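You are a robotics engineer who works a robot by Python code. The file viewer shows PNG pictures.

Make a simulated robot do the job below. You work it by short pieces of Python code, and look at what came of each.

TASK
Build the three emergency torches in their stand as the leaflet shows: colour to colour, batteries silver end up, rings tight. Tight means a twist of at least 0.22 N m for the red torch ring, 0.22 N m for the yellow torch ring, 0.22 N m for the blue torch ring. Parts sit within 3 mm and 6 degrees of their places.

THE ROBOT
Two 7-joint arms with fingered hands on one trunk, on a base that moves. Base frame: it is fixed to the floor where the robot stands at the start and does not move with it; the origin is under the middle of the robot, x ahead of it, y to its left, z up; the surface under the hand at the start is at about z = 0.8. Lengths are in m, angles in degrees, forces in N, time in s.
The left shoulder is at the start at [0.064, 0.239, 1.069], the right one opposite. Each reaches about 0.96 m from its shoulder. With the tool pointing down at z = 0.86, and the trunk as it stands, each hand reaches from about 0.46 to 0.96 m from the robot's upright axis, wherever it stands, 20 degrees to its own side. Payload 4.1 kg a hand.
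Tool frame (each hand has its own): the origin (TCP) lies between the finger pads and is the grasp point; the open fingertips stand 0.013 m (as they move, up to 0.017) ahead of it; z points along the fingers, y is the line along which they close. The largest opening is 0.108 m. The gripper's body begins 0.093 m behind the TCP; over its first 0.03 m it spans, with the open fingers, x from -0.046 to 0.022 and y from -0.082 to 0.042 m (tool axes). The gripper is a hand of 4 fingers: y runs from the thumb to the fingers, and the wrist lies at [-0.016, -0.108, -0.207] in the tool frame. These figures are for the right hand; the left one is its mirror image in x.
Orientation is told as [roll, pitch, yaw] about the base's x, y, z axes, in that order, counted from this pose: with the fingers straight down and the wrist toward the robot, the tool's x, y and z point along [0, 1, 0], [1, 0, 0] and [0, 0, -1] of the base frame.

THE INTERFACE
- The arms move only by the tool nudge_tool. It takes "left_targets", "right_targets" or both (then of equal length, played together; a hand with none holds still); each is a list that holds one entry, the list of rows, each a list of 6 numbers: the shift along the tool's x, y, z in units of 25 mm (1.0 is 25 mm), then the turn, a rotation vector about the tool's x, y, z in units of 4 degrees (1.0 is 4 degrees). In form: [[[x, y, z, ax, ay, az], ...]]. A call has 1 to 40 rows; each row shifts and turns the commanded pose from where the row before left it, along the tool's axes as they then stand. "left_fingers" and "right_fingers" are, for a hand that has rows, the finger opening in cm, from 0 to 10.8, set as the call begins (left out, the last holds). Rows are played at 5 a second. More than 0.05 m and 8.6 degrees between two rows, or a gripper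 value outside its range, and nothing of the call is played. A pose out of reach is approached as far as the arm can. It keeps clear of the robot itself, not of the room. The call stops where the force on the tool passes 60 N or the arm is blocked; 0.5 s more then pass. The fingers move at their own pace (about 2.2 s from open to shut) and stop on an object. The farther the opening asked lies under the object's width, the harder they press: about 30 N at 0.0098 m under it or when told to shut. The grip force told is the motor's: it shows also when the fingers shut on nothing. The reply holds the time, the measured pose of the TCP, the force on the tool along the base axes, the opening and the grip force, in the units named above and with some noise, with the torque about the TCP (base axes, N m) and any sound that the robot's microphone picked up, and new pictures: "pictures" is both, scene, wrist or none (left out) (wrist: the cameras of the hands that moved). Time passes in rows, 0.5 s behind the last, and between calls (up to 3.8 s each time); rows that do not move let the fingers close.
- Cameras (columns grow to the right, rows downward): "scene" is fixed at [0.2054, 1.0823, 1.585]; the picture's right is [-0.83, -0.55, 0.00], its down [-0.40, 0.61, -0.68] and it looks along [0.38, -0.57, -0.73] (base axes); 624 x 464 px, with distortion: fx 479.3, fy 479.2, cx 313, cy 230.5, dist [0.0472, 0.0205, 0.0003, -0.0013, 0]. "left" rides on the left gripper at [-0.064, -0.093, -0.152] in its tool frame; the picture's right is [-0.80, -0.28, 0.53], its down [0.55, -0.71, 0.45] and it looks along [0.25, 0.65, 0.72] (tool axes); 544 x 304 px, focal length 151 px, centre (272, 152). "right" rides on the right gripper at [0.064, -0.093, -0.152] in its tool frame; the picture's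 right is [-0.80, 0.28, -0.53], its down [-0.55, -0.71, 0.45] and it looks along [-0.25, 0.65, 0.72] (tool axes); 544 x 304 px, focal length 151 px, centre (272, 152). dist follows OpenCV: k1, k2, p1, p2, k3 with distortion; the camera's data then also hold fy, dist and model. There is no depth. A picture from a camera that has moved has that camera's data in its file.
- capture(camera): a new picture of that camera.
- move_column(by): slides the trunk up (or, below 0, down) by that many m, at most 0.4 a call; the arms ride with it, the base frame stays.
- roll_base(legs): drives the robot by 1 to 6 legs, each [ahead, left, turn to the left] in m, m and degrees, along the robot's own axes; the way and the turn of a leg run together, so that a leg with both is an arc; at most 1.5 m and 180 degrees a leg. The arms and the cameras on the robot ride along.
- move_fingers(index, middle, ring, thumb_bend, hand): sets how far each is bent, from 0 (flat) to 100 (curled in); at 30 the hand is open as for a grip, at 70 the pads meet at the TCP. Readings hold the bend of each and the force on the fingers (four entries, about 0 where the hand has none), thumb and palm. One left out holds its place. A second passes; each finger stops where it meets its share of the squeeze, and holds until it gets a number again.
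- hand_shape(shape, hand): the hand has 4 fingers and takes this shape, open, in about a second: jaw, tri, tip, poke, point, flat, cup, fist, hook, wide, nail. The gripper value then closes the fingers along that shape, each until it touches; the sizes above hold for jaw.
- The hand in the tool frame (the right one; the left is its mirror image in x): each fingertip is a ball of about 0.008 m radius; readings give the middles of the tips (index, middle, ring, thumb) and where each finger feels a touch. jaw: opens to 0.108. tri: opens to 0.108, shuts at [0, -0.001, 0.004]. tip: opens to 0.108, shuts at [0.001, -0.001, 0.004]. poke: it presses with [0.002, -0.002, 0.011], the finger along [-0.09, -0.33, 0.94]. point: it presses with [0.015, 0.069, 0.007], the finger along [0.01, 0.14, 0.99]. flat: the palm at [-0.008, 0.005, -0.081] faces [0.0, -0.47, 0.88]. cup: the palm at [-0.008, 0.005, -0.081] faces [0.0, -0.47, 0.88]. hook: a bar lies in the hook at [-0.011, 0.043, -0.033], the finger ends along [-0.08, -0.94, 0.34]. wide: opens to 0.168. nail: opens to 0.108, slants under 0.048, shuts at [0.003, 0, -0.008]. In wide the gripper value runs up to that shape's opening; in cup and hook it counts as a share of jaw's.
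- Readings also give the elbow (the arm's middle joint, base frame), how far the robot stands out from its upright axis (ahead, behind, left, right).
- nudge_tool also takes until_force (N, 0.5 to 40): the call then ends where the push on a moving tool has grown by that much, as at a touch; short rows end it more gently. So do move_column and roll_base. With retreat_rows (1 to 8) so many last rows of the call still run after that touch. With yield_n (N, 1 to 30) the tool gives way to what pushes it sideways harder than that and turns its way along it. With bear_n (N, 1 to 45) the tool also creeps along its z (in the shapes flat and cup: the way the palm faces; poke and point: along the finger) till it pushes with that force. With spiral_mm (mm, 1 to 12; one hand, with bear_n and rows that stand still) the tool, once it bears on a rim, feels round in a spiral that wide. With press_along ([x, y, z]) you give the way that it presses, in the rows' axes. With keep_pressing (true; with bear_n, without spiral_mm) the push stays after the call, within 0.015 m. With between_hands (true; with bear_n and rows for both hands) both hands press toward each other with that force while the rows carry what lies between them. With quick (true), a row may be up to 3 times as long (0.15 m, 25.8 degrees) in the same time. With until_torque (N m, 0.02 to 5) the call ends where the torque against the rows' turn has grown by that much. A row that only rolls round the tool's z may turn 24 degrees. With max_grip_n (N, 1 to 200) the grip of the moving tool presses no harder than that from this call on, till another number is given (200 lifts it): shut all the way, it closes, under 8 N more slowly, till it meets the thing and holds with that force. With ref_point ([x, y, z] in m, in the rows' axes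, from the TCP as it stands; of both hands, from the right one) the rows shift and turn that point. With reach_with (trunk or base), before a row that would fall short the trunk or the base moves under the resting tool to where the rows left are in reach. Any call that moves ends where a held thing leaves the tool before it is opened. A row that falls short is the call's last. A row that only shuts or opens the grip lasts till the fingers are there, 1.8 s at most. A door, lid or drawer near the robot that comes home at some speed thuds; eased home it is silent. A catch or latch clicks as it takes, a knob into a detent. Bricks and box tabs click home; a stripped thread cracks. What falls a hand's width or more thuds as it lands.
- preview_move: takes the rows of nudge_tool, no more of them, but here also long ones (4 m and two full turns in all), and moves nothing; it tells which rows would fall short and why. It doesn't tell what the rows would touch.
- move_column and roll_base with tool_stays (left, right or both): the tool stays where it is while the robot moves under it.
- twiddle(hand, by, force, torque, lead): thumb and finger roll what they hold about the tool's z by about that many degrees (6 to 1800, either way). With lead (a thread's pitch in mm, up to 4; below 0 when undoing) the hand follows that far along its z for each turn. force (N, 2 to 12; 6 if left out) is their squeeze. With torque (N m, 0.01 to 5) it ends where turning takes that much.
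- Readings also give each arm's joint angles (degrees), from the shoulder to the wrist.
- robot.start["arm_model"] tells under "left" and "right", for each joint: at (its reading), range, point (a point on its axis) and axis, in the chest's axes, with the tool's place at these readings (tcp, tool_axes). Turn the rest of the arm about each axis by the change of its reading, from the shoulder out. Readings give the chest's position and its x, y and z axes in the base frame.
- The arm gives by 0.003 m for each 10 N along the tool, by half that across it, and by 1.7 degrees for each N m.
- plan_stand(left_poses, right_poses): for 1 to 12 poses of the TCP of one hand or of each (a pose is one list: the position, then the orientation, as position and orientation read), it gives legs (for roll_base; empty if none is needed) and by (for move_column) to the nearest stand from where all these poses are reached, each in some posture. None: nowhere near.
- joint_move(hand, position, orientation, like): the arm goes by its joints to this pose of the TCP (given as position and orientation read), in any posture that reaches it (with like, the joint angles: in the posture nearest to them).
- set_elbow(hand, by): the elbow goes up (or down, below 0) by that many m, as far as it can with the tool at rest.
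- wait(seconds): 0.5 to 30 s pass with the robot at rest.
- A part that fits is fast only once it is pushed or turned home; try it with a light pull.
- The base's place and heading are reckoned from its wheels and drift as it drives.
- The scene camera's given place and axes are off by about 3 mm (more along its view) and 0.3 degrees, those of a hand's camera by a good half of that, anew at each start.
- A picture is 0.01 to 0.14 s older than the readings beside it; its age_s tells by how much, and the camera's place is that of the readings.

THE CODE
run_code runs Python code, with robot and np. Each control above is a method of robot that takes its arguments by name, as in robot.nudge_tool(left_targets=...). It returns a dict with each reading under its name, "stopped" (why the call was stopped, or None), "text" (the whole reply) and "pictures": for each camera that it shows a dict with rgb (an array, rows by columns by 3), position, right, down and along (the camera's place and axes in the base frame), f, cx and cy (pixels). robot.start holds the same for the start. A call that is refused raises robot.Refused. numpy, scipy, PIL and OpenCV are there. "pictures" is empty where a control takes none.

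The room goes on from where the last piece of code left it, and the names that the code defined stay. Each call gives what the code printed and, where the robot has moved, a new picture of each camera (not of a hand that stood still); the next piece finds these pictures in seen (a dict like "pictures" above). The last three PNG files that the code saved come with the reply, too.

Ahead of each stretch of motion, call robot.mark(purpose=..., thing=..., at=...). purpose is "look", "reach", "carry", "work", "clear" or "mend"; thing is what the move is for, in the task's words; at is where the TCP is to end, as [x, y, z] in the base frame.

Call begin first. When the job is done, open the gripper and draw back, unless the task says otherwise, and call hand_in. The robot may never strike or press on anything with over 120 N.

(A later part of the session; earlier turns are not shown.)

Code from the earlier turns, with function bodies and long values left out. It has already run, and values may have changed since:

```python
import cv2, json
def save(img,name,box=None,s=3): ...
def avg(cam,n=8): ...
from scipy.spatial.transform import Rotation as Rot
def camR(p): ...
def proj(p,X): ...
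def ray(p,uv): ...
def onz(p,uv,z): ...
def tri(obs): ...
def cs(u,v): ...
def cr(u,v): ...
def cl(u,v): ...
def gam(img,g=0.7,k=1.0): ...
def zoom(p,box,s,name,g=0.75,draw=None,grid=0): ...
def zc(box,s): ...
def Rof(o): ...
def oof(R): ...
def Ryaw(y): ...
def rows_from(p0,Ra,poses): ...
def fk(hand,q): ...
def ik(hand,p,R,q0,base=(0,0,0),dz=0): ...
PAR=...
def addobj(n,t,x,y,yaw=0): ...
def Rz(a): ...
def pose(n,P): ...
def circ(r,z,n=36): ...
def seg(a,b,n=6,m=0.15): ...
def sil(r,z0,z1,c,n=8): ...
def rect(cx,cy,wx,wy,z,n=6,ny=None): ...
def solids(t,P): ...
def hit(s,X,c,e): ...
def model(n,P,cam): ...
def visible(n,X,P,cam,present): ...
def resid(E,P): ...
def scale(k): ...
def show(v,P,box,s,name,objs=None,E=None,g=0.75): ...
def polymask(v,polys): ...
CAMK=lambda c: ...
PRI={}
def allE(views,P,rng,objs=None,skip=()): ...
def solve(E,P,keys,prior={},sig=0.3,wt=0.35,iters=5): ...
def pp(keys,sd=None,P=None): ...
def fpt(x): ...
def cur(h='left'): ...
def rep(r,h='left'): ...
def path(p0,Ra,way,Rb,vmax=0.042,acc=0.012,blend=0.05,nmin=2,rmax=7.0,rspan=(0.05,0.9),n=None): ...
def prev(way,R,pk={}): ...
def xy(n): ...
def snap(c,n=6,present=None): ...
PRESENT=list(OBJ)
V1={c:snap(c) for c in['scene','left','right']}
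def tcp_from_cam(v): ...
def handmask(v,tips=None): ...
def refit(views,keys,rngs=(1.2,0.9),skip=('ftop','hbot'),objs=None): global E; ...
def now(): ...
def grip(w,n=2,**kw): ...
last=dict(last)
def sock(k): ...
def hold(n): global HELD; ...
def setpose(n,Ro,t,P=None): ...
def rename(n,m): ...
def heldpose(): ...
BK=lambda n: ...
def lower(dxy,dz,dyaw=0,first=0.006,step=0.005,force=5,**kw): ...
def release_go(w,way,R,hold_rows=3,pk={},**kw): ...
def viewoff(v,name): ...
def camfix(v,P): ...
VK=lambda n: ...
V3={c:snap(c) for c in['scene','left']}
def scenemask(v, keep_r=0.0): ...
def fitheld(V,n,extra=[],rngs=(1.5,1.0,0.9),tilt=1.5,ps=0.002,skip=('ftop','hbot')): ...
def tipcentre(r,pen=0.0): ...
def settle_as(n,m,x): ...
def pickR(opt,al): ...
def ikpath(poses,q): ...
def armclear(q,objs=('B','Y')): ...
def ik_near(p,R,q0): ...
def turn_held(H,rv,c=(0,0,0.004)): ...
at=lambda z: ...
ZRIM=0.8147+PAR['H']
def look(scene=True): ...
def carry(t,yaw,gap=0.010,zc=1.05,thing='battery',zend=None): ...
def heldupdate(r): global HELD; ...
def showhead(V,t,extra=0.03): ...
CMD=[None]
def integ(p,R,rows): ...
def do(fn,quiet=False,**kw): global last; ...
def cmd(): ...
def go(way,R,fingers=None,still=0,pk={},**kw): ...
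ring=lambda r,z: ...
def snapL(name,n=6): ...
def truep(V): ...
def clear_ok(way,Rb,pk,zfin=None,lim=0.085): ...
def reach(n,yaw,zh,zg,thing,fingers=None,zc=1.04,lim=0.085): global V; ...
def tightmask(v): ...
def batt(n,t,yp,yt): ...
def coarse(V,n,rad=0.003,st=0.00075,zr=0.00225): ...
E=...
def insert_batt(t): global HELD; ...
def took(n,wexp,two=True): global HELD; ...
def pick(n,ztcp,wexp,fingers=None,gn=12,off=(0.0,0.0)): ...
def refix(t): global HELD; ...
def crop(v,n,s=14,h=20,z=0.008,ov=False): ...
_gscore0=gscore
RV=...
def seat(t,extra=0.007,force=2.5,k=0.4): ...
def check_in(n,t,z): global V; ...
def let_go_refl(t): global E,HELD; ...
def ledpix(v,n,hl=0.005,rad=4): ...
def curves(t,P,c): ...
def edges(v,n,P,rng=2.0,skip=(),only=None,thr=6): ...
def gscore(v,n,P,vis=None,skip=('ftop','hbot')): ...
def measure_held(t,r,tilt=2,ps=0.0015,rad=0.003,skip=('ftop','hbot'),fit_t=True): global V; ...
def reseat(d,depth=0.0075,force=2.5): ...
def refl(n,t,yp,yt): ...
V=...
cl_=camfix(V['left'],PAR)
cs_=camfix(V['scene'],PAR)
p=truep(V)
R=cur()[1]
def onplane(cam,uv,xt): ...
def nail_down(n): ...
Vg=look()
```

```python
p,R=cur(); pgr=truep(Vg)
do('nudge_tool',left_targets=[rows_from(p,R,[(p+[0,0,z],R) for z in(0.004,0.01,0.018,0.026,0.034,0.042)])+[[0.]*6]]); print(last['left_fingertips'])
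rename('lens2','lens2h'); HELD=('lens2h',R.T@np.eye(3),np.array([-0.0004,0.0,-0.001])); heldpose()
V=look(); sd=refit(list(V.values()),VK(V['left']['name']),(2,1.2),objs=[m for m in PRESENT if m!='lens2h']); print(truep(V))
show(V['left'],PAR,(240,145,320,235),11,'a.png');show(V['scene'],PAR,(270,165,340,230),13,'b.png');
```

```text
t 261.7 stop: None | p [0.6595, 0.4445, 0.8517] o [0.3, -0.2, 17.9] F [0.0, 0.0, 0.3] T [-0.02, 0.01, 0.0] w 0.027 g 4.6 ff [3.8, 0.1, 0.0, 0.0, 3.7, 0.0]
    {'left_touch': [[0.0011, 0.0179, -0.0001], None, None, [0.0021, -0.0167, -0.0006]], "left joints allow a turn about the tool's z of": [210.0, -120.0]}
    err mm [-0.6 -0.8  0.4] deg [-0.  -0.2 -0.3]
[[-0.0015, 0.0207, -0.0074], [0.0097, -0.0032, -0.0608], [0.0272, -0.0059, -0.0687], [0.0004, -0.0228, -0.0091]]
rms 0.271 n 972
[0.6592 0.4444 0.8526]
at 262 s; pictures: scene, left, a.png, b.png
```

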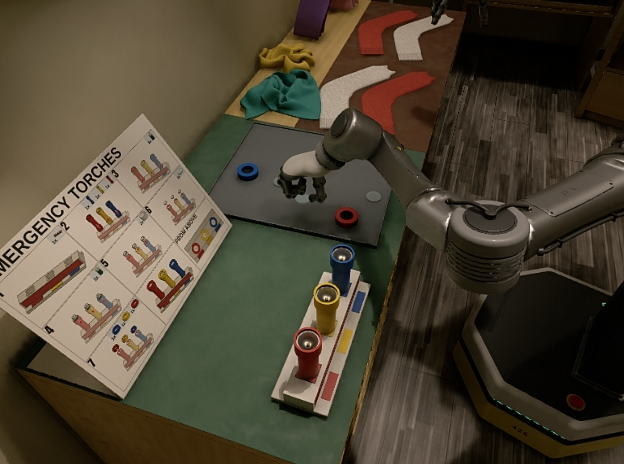

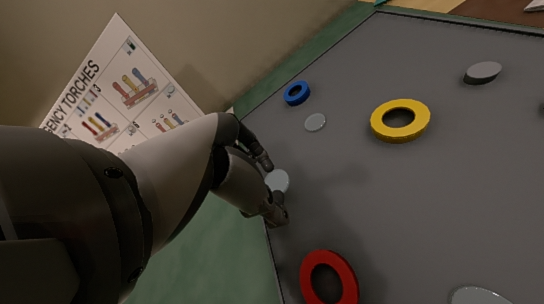

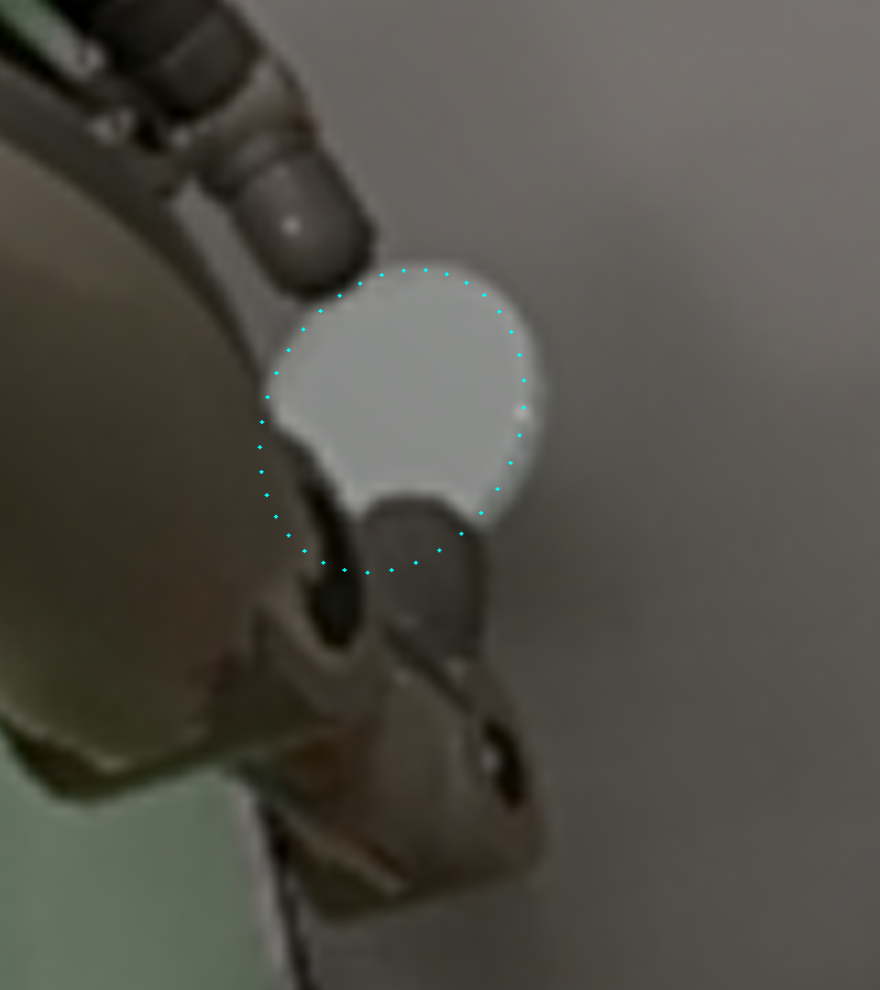

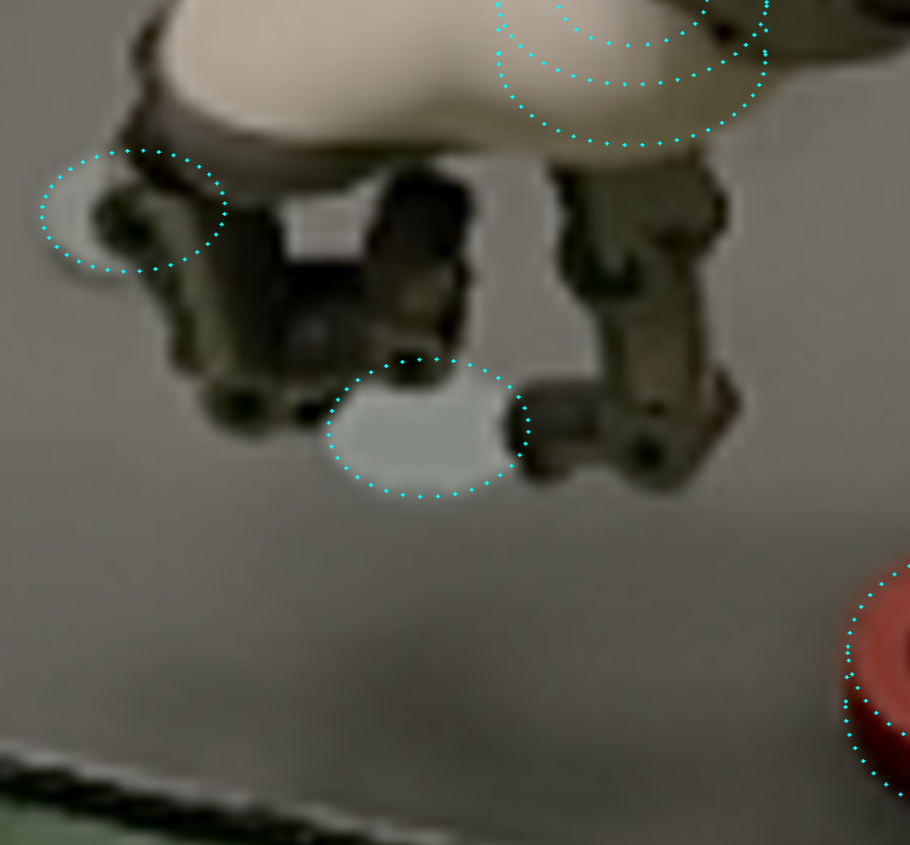

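```python
_curves1=curves; _solids0=solids
PAR['tl']=0.0035; PAR['rl']=0.0175
def curves(t,P,c):
    if t!='lens': return _curves1(t,P,c)
    X,T=circ(P['rl'],P['tl'],60); az=np.arctan2(c[1],c[0]); near=np.cos(np.arctan2(X[:,1],X[:,0])-az)>P['rl']/max(np.hypot(c[0],c[1]),1e-6)
    X=X.copy(); X[near,2]=0; return np.array(['out']*60),X,T
def carry(t,yaw,gap=0.010,zc=1.05,thing='battery',zend=None,vmax=0.035,acc=0.007):
    p,R=cmd(); Rb=Ryaw(yaw); tg=np.r_[xy(t),ZRIM+gap]-Rb@HELD[2]
    way=[[p[0],p[1],zc],[tg[0],tg[1],zc],tg]; pk=dict(vmax=vmax,acc=acc,blend=0.08,rspan=(0.15,0.85))
    if not prev(way,Rb,pk): return False
    robot.mark(purpose='carry',thing=thing,at=[float(tg[0]),float(tg[1]),float(zend or tg[2])])
    go(way,Rb,still=2,pk=pk); return last['stopped'] is None
for k in('tl','rl'): PRI.pop(k,None)
for n in('lens1','lens3'): PAR[n+'.z']=0.8105
sd=refit(RV+[V1['left'],V3['scene']],['tl','rl']+[n+'.'+k for n in('lens1','lens3') for k in 'xyz'],(1.2,0.9),objs=['lens1','lens3']); pp(list(sd),sd)
HELD=('lens2h',HELD[1],np.array([-0.0006,0.0,0.0008]))
if carry('R',20,gap=0.006,zc=1.0,thing='lens',zend=0.944,vmax=0.026,acc=0.004):
    print(last.get('left_touch')); heldpose(); V=look(); name=V['left']['name']; refit(list(V.values()),VK(name),(1.5,1.0),objs=[m for m in PRESENT if m!=HELD[0]])
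    for k in 'xyz': PAR[HELD[0]+'.'+k]+=truep(V)['xyz'.index(k)]-cur()[0]['xyz'.index(k)]
    showhead(V,'R')
```

```text
rms 0.327 n 1191
tl=5.67±0.43, rl=16.97±0.12, lens1.x=765.38±0.19, lens1.y=389.63±0.15, lens1.z=808.80±0.34, lens3.x=548.57±0.12, lens3.y=312.19±0.13, lens3.z=809.19±0.32
every row is in reach
t 268.0 stop: None | p [0.4215, 0.7761, 0.9469] o [-0.1, 0.1, 19.8] F [-0.3, -0.4, -0.5] T [0.0, -0.02, -0.04] w 0.0259 g 3.4 ff [3.5, 0.0, 0.1, 0.1, 3.5, 0.0]
    {'left_mean force': [0.34, 0.2, -0.19], 'left_touch': [[0.0013, 0.0176, 0.0005], None, None, [0.0022, -0.0165, 0.0003]], "left joints allow a turn about the tool's z of": [90.0, -180.0]}
    err mm [-0.2  0.4 -3.6] deg [-0.1  0.1 -0.2]
[[0.0013, 0.0176, 0.0005], None, None, [0.0022, -0.0165, 0.0003]]
rms 0.282 n 947
at 268 s; pictures: scene, left, a.png, b.png
```

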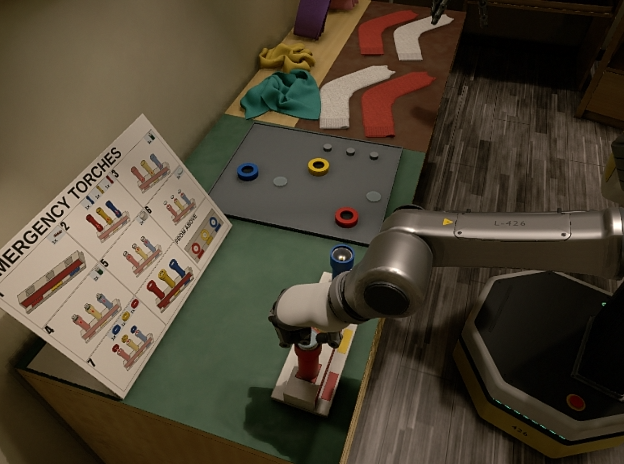

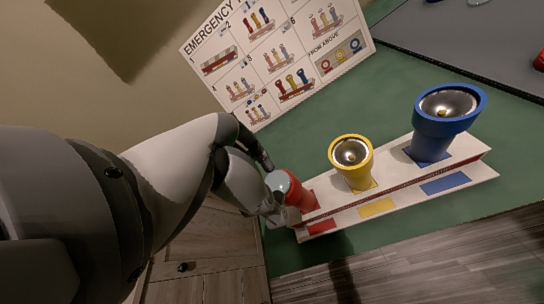

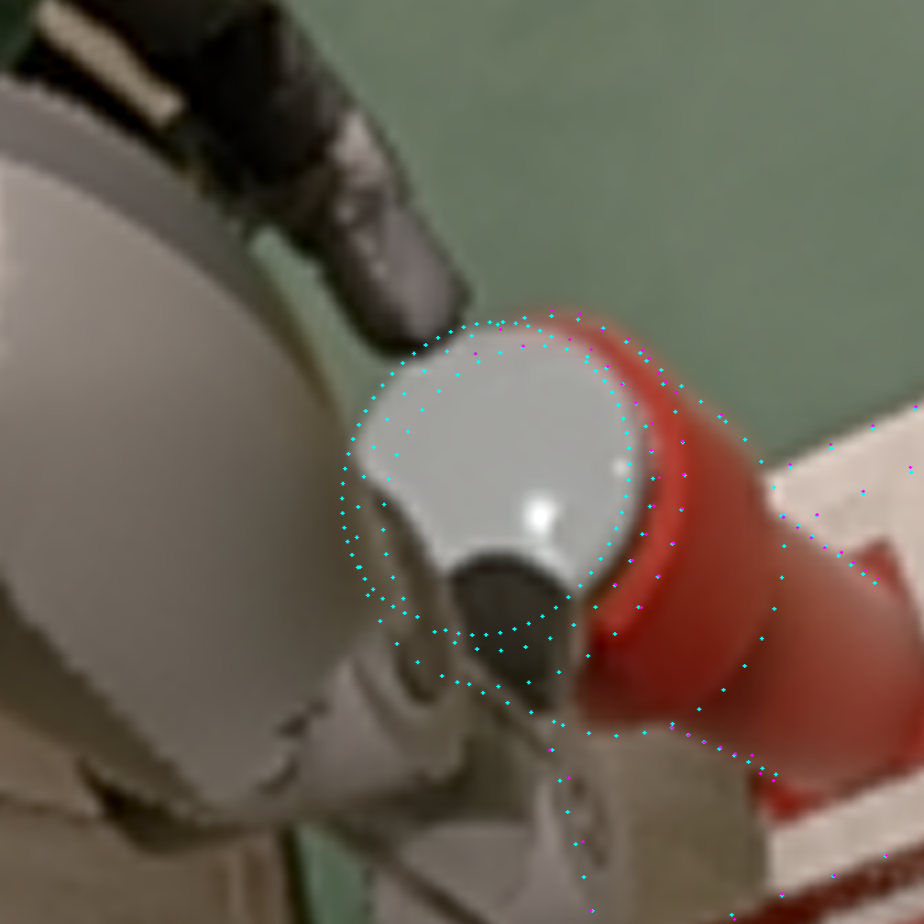

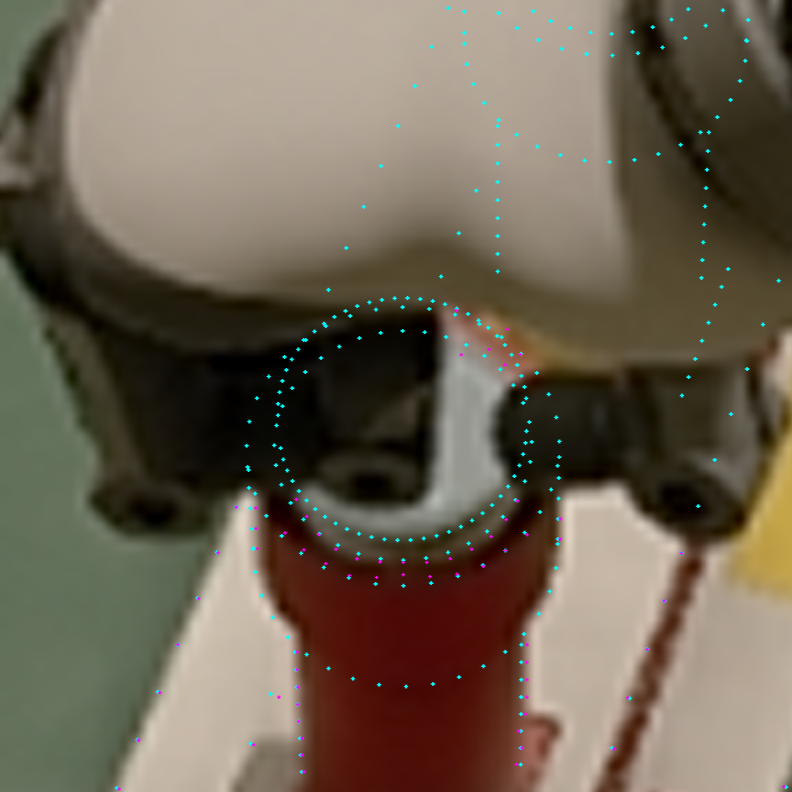

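```python
def curves(t,P,c):
    if t!='lens': return _curves1(t,P,c)
    o=[('top',circ(P['rl'],P['tl'],60)),('bot',circ(P['rl'],0,60))]
    return np.concatenate([[k]*len(s[0]) for k,s in o]),np.concatenate([s[0] for k,s in o]),np.concatenate([s[1] for k,s in o])
def solids(t,P): return [('c',P['rl'],0,0,P['tl'])] if t=='lens' else _solids0(t,P)
PAR['tl']=0.004;PAR['rl']=0.0173
for n in('lens1','lens3'): PAR[n+'.z']=0.8105
NAILM=[(0,115),(120,145),(215,108),(240,112),(262,135),(276,158),(279,166),(279,172),(274,175),(268,176),(266,180),(266.5,185),(271,188),(275,192),(282,190),(287,194),(288,205),(292,226),(268,238),(240,228),(208,196),(190,225),(150,280),(140,304),(0,304)]
u=proj(camfix(V['left'],PAR),np.r_[xy('R'),ZRIM+0.01])[0].round(); print(u-42)
def nailmask(v):
    m=np.zeros((304*4,544*4),np.uint8); cv2.fillPoly(m,[np.int32(np.array(NAILM)*4+1.5)],1); v['mask']=cv2.resize(m.astype(np.float32),(544,304),interpolation=cv2.INTER_AREA)>0.3
nailmask(V['left']); im=V['left']['rgb'].copy(); im[V['left']['mask']]*=np.array([1,0.5,1.5]); w=dict(V['left']); w['rgb']=np.clip(im,0,255); zoom(w,(255,160,305,215),16,'c.png',grid=5)
zoom(V['scene'],(290,326,326,360),22,'b.png',grid=5);
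```

```text
[232. 140.]
at 268 s; pictures: c.png, b.png
```

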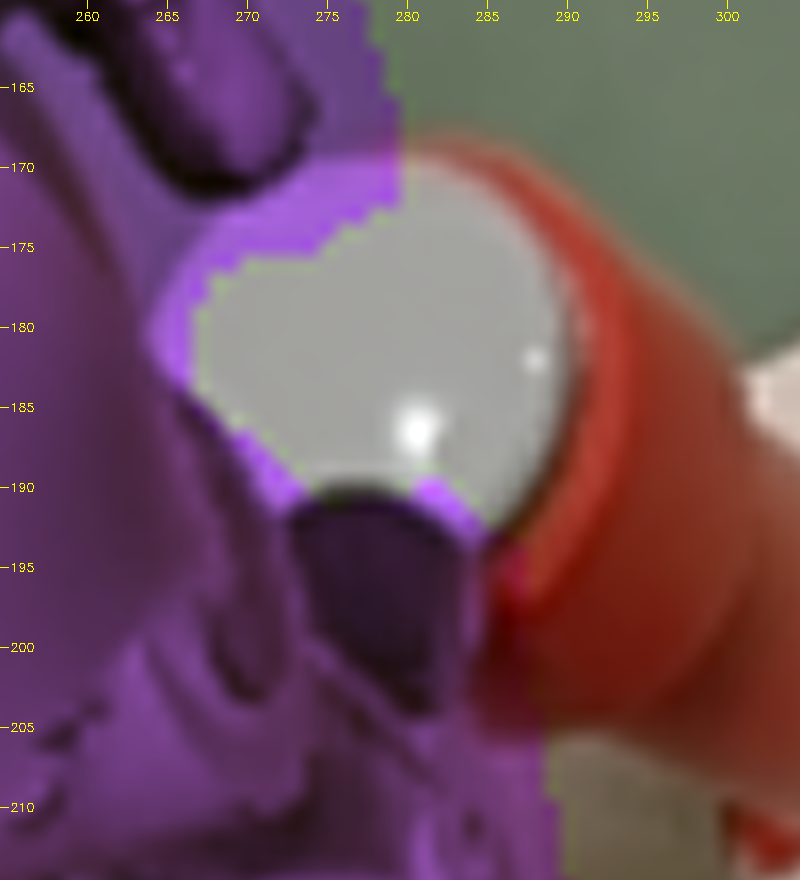

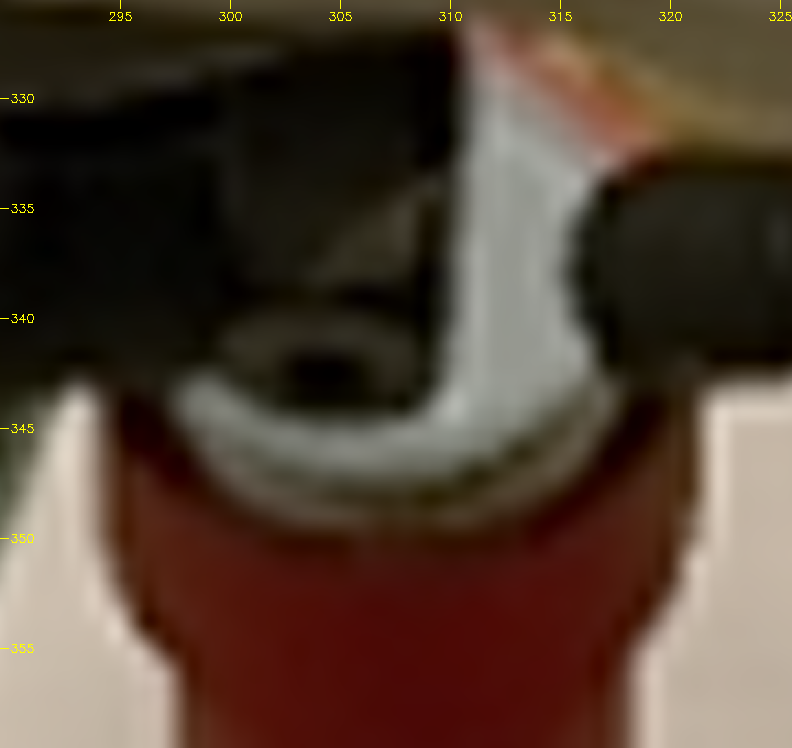

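```python
NAILM=[(0,115),(120,145),(215,108),(240,112),(262,135),(274,158),(275,168),(272.5,172),(268,173.3),(264,172),(262,174),(263,182.5),(268.5,185.5),(273,189.5),(277,188.7),(282,190.3),(285.5,193.5),(285.5,205),(292,226),(268,238),(240,228),(208,196),(190,225),(150,280),(140,304),(0,304)]
nailmask(V['left']); polymask(V['scene'],[[(270,300),(345,300),(345,343),(317,342),(314,338),(316,333),(320,332),(312,326),(311,326),(311,344),(300,344),(298,341),(270,345)]])
n=HELD[0]; PAR[n+'.z']-=0.0008; coarse(V,n,0.003)
for k in('ax','ay'): PRI[n+'.'+k]=(0,2)
fitheld(V,n,rngs=(1,0.8),tilt=2,ps=0.002); print('offset',((xy(n)-xy('R'))*1000).round(2),'above rim',round((PAR[n+'.z']-ZRIM)*1000,2),'in tool',cur()[1].T@(pose(n,PAR)[1]-truep(V)))
show(V['left'],PAR,(255,160,305,215),16,'a.png',E=E);show(V['scene'],PAR,(290,326,326,360),22,'b.png',E=E);
```

```text
coarse [(518, [1.5, -0.0, -2.2]), (507, [2.2, -0.0, -2.2]), (507, [1.5, -0.0, -1.5])] at 0: 456
pred lens2h.x=423.36, lens2h.y=775.11, lens2h.z=944.75, lens2h.ax=-0.50, lens2h.ay=-0.08
rms 0.275 n 1121
lens2h.x=423.15±0.43, lens2h.y=774.71±0.39, lens2h.z=943.87±0.65, lens2h.ax=0.13±1.60, lens2h.ay=-0.11±1.65, v40.x=0.09±0.25, v40.y=-0.67±0.21, v40.z=0.99±0.25, v40.rx=-0.06±0.05, v40.ry=-0.03±0.05, v40.rz=-0.05±0.04
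offset [ 1.26 -0.43] above rim 0.13 in tool [-0.0015  0.0011  0.0046]
at 268 s; pictures: a.png, b.png
```

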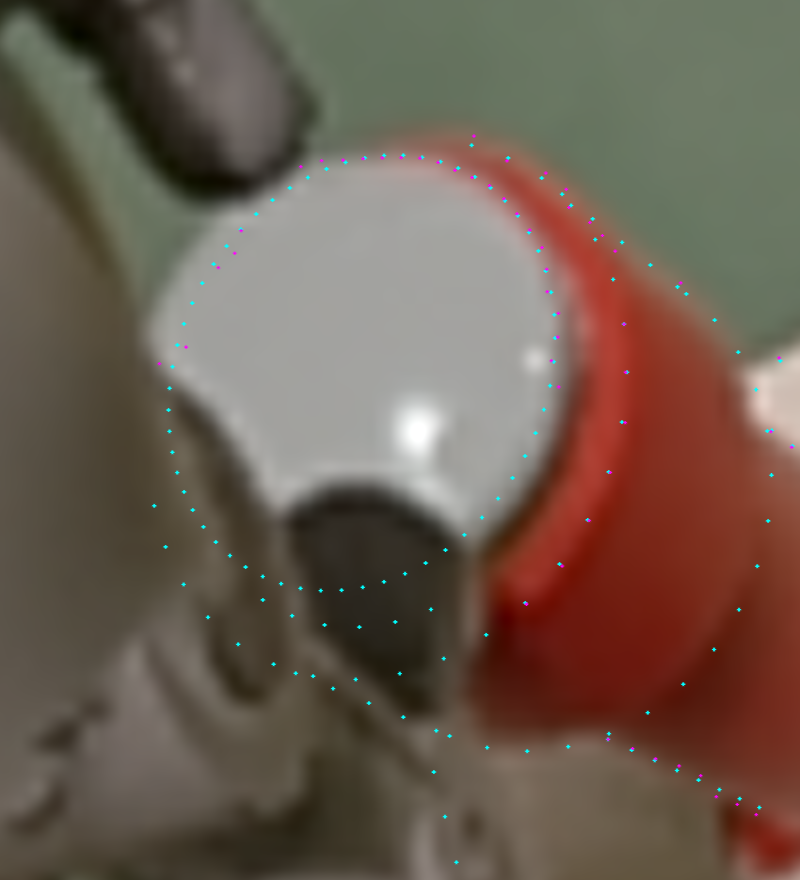

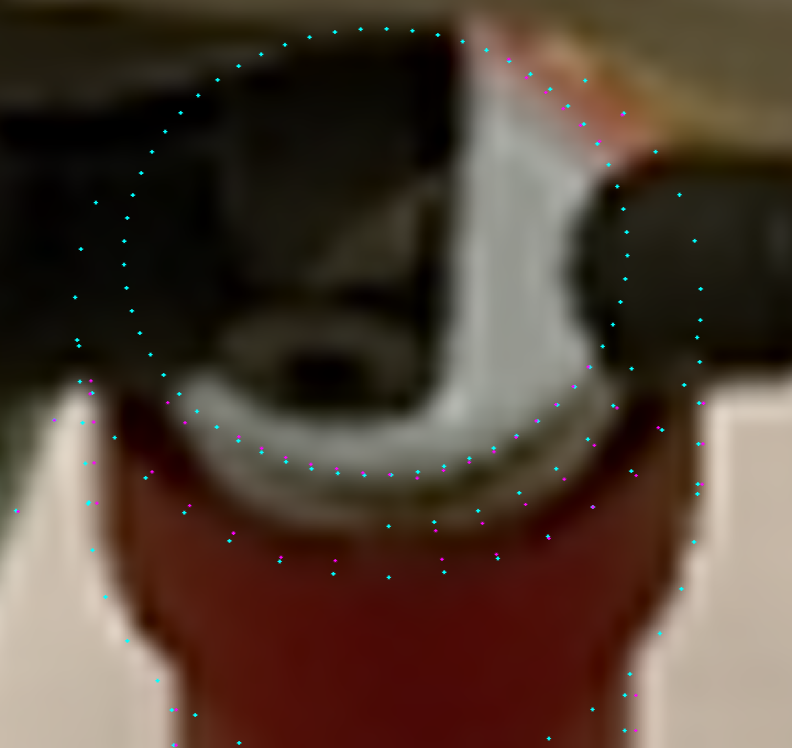

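```python
def fitlens(V,n,t):
    p=truep(V); R=cur()[1]; best=None; base=dict(PAR)
    V2_={k:dict(v,present=[n]) for k,v in V.items()}
    for til in(-18,-12,-6,0,6,12):
        PAR.update(base); setpose(n,Rot.from_rotvec(R[:,1]*til,degrees=True).as_matrix(),p+R@np.array([-0.001,0,0.003]))
        ks=[n+'.'+k for k in('x','y','z','ax','ay')]
        for k in ks: PRI[k]=(PAR[k],6 if scale(k)==1 else 0.002)
        for rng in(2,1.4,1,0.8):
            E_=allE(list(V2_.values()),PAR,rng,skip=('bot',)); sd=solve(E_,PAR,ks,PRI)
        s=sum(_gscore0(v,n,PAR,None,('bot',))[0] for v in V2_.values()); Ro,to=pose(n,PAR); c=to+Ro[:,2]*PAR['tl']/2
        print(til,'score',round(s),'rms',np.std(np.concatenate(resid(E_,PAR))).round(2),'mid-rim',((c-np.r_[xy(t),ZRIM])*1000).round(1),'normal in tool',(R.T@Ro[:,2]).round(2),'mid in tool',(R.T@(c-p)*1000).round(1))
        if best is None or s>best[0]: best=(s,dict(PAR),E_)
    PAR.update(best[1]); return V2_,best[2]
V2_,E=fitlens(V,n,'R')
show(V2_['left'],PAR,(255,160,305,215),16,'a.png',E=E);show(V2_['scene'],PAR,(290,326,326,360),22,'b.png',E=E);
```

```text
-18 score 173 rms 0.32 mid-rim [0.4 1.  3.3] normal in tool [ 0.32  0.01 -0.95] mid in tool [0.1 0.8 1.5]
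-12 score 288 rms 0.37 mid-rim [1.  0.2 4.1] normal in tool [ 0.07 -0.   -1.  ] mid in tool [-0.8  1.   0.7]
-6 score 350 rms 0.24 mid-rim [ 1.1 -0.5  2.4] normal in tool [ 0.   -0.02 -1.  ] mid in tool [-1.5  0.9  2.3]
0 score 347 rms 0.27 mid-rim [ 1.1 -0.5  2.2] normal in tool [-0.03 -0.05 -1.  ] mid in tool [-1.4  0.9  2.6]
6 score 324 rms 0.28 mid-rim [ 0.5 -0.6  4.1] normal in tool [-0.17 -0.08 -0.98] mid in tool [-1.4  0.3  0.7]
12 score 316 rms 0.28 mid-rim [ 0.6 -0.7  4.2] normal in tool [-0.2  -0.06 -0.98] mid in tool [-1.5  0.3  0.6]
at 268 s; pictures: a.png, b.png
```

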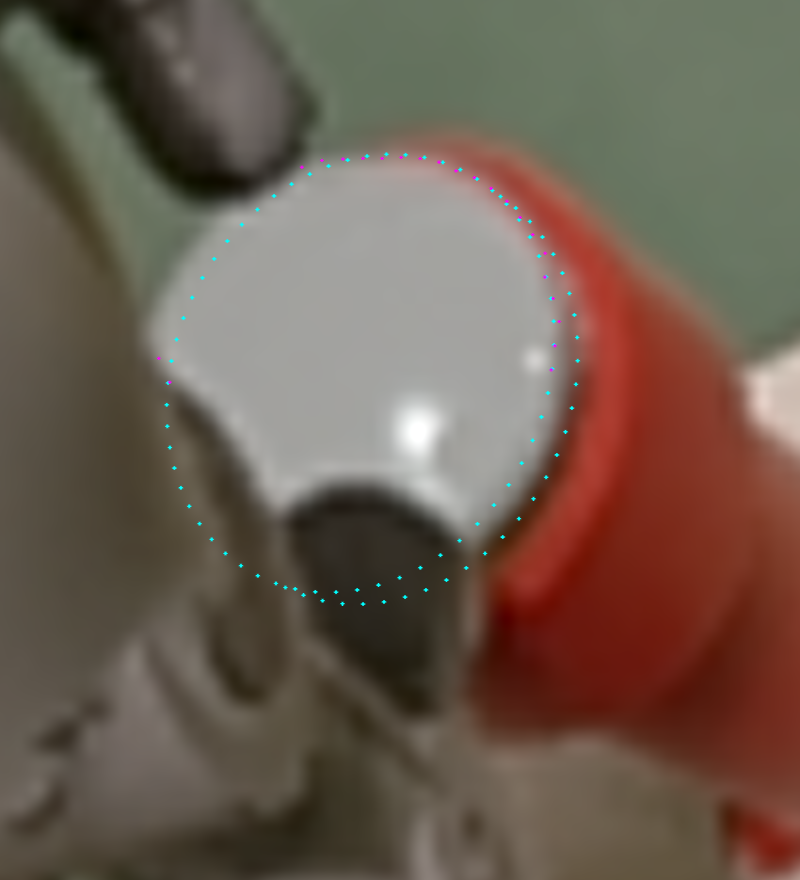

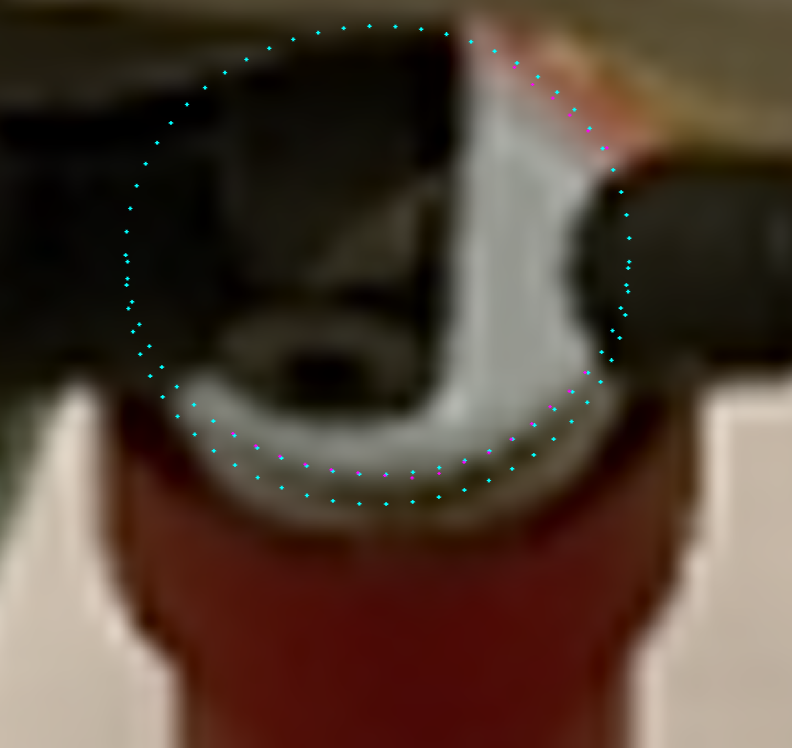

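```python
def curves(t,P,c):
    if t!='lens': return _curves1(t,P,c)
    X,T=circ(P['rl'],P['tl'],60); az=np.arctan2(c[1],c[0]); near=np.cos(np.arctan2(X[:,1],X[:,0])-az)>P['rl']/max(np.hypot(c[0],c[1]),1e-6)
    X=X.copy(); X[near,2]=0; return np.array(['out']*60),X,T
solids=_solids0; PAR['tl']=0.0035; PAR['rl']=0.0173
def fitlens(V,n,t,tilts=(0,),free=[]):
    p=truep(V); R=cur()[1]; best=None; base=dict(PAR)
    V2_={k:dict(v,present=[n]) for k,v in V.items()}
    for til in tilts:
        PAR.update(base); setpose(n,Rot.from_rotvec(R[:,1]*til,degrees=True).as_matrix(),p+R@np.array([-0.001,0,0.002])); coarse(V2_,n,0.00225)
        ks=[n+'.'+k for k in('x','y','z','ax','ay')]
        for k in ks: PRI[k]=(PAR[k],3 if scale(k)==1 else 0.002)
        for rng in(1.2,1,0.8):
            E_=allE(list(V2_.values()),PAR,rng); sd=solve(E_,PAR,ks+free,PRI)
        s=sum(_gscore0(v,n,PAR)[0] for v in V2_.values()); Ro,c=pose(n,PAR)
        print(til,'score',round(s),'rms',np.std(np.concatenate(resid(E_,PAR))).round(2),'bottom-rim',((c-np.r_[xy(t),ZRIM])*1000).round(1),'normal in tool',(R.T@Ro[:,2]).round(2),'in tool',(R.T@(c-p)*1000).round(1),[round(PAR[k]*1000,2) for k in free])
        if best is None or s>best[0]: best=(s,dict(PAR),E_)
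    PAR.update(best[1]); return V2_,best[2]
PAR['R.x'],PAR['R.y']=0.4216,0.7749
V2_,E=fitlens(V,n,'R',(-6,0,6))
show(V2_['left'],PAR,(255,160,305,215),16,'a.png',E=E);show(V2_['scene'],PAR,(290,326,326,360),22,'b.png',E=E);
```

```text
coarse [(330, [0.8, -0.7, 1.5]), (327, [0.0, -1.5, 2.3]), (326, [2.3, 0.0, -0.7])] at 0: 285
-6 score 304 rms 0.38 bottom-rim [ 1.1 -1.   4.6] normal in tool [ 0.08 -0.03 -1.  ] in tool [-2.1  0.3  0.2] []
coarse [(356, [0.8, 0.0, 0.8]), (355, [1.5, 0.0, 0.0]), (353, [0.8, 0.0, 0.0])] at 0: 321
0 score 332 rms 0.36 bottom-rim [ 1.2 -0.3  3.9] normal in tool [-0.03 -0.01 -1.  ] in tool [-1.5  0.7  0.9] []
coarse [(378, [1.5, 0.8, -0.7]), (375, [1.5, 0.8, 0.0]), (372, [0.8, 0.8, 0.8])] at 0: 338
6 score 365 rms 0.24 bottom-rim [1.5 0.4 2.6] normal in tool [-0.13  0.   -0.99] in tool [-0.9  1.2  2.1] []
at 268 s; pictures: a.png, b.png
```

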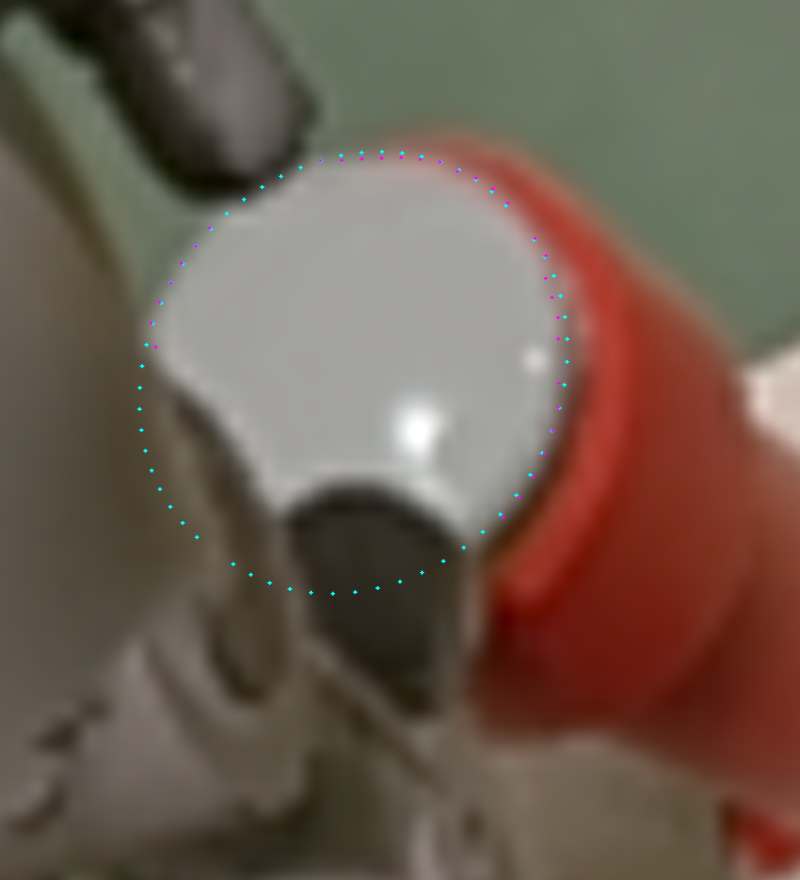

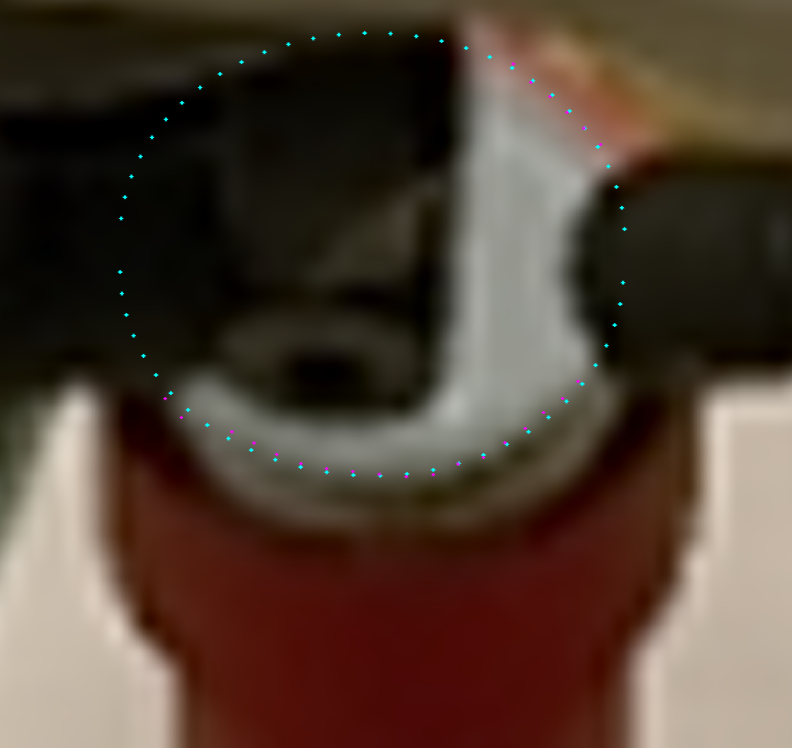

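```python
p,R=cur(); d=np.array([-0.0013,0.0]); th=truep(V)
ps=[(p+np.r_[d*f,z],R) for f,z in[(0.6,0),(1,-0.0005),(1,-0.0015),(1,-0.003),(1,-0.0045),(1,-0.006),(1,-0.007)]]
do('nudge_tool',left_targets=[rows_from(p,R,ps)],until_force=1.5)
SM=[(270,300),(345,300),(345,343),(317,342),(314,338),(316,333),(320,332),(312,326),(311,326),(311,344),(300,344),(298,341),(270,345)]
V=look(); name=V['left']['name']; refit(list(V.values()),VK(name),(1.5,1.0),objs=[m for m in PRESENT if m!=HELD[0]]); print('moved',(truep(V)-th)*1000)
nailmask(V['left']); polymask(V['scene'],[[(x,y+2) for x,y in SM]])
V2_,E=fitlens(V,n,'R',(0,6))
show(V2_['left'],PAR,(255,160,305,215),16,'a.png',E=E);show(V2_['scene'],PAR,(290,326,326,360),22,'b.png',E=E);
```

```text
t 269.8 stop: stopped in row 7 (left hand): the force on the tool changed by as much as was asked; the commanded pose now lies on the row's line, as far along as the tool got | p [0.4217, 0.7753, 0.9431] o [-0.1, 0.1, 19.8] F [0.0, 0.1, -0.8] T [0.0, 0.0, 0.0] w 0.0272 g 2.9 ff [2.9, 0.1, 0.0, 0.0, 3.0, 0.0]
    {'left_touch': [[0.0022, 0.0159, 0.0008], None, None, [0.0013, -0.0184, -0.0004]], "left joints allow a turn about the tool's z of": [90.0, -180.0]}
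rms 0.314 n 947
moved [-0.4679  0.1978 -4.214 ]
coarse [(375, [0.8, 0.8, 0.0]), (373, [1.5, 0.8, -0.7]), (372, [0.8, 0.8, -0.7])] at 0: 359
0 score 386 rms 0.33 bottom-rim [ 0.7  0.7 -1.5] normal in tool [-0.05 -0.02 -1.  ] in tool [-0.7  0.9  2.1] []
coarse [(404, [0.8, 0.8, -0.7]), (402, [0.8, 0.8, 0.0]), (397, [1.5, 0.8, -0.7])] at 0: 363
6 score 397 rms 0.22 bottom-rim [ 0.7  1.  -1.8] normal in tool [-0.12 -0.01 -0.99] in tool [-0.4  1.1  2.3] []
at 270 s; pictures: scene, left, a.png, b.png
```

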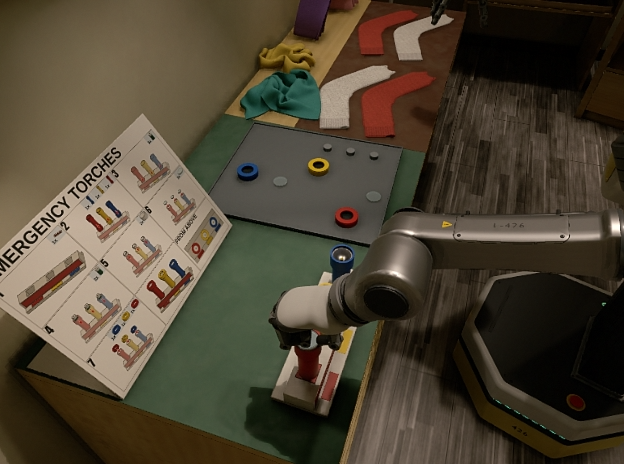

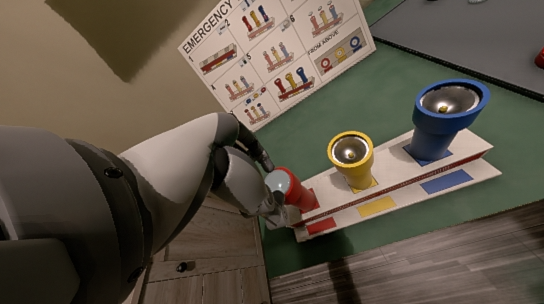

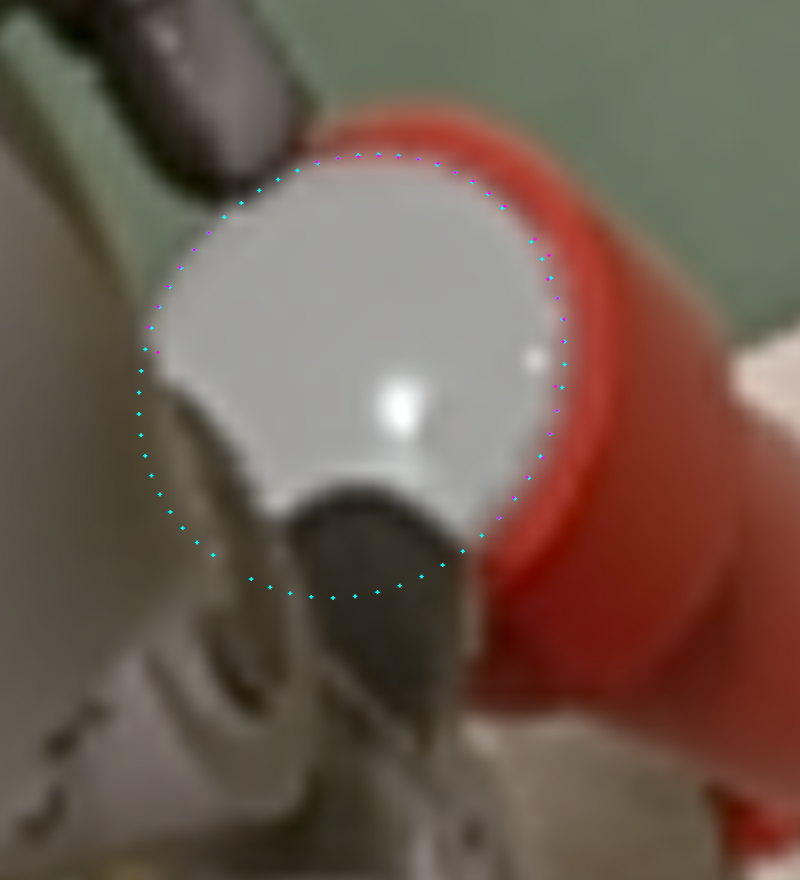

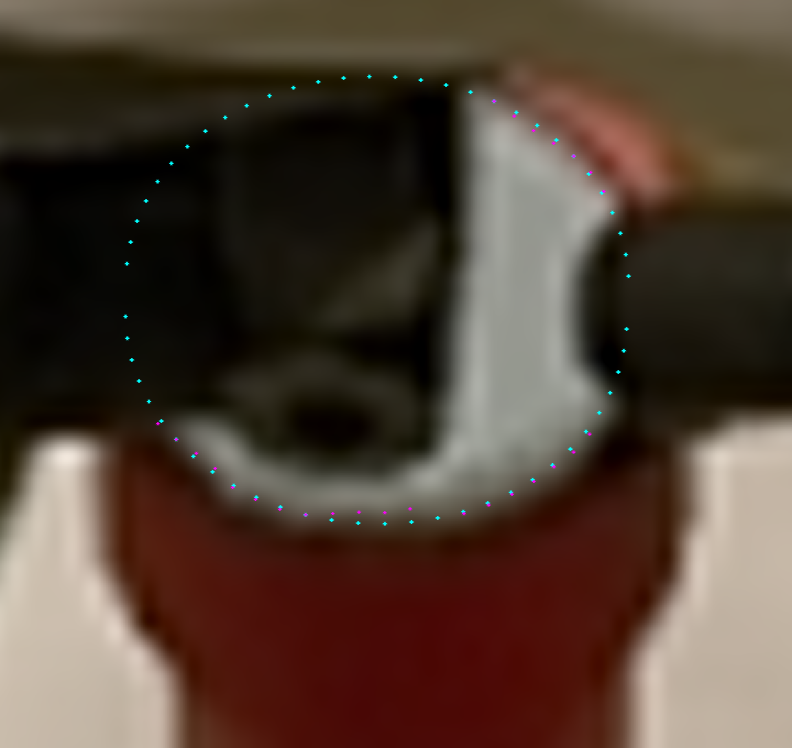

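```python
def ringpts(c,r,z): return np.array([[c[0]+r*np.cos(a),c[1]+r*np.sin(a),z] for a in np.linspace(0,6.283,60)])
def headcrop(V,t,draw=True):
    for k,nm,h in(('left','a.png',26),('scene','b.png',22)):
        cam=camfix(V[k],PAR); c=xy(t); u=proj(cam,np.r_[c,ZRIM])[0].round().astype(int)
        zoom(cam,(u[0]-h,u[1]-h,u[0]+h,u[1]+h),16,nm,draw=[(ringpts(c,0.018,ZRIM),(0,255,0))] if draw else None)
def let_go_lens(t):
    global HELD,V
    n=HELD[0]; robot.mark(purpose='clear',thing='lens',at=[float(v) for v in cur()[0]+[0,0,0.05]])
    grip(4.5,n=2); HELD=None; PRESENT.remove(n); V=look(); refit(list(V.values()),VK(V['left']['name']),(1.8,1.0)); headcrop(V,t)
let_go_lens('R')
```

```text
t 271.1 stop: None | p [0.4216, 0.7742, 0.9437] o [-0.1, 0.1, 19.8] F [0.9, 0.0, 0.0] T [0.0, -0.01, 0.03] w 0.0442 g 0.1 ff [0.1, 0.0, 0.0, 0.0, 0.1, 0.0]
    {'left_mean force': [0.0, -0.25, 0.0], "left joints allow a turn about the tool's z of": [90.0, -180.0]}
    err mm [-0.1 -1.1  0.6] deg [0. 0. 0.]
rms 0.312 n 979
at 271 s; pictures: scene, left, a.png, b.png
```

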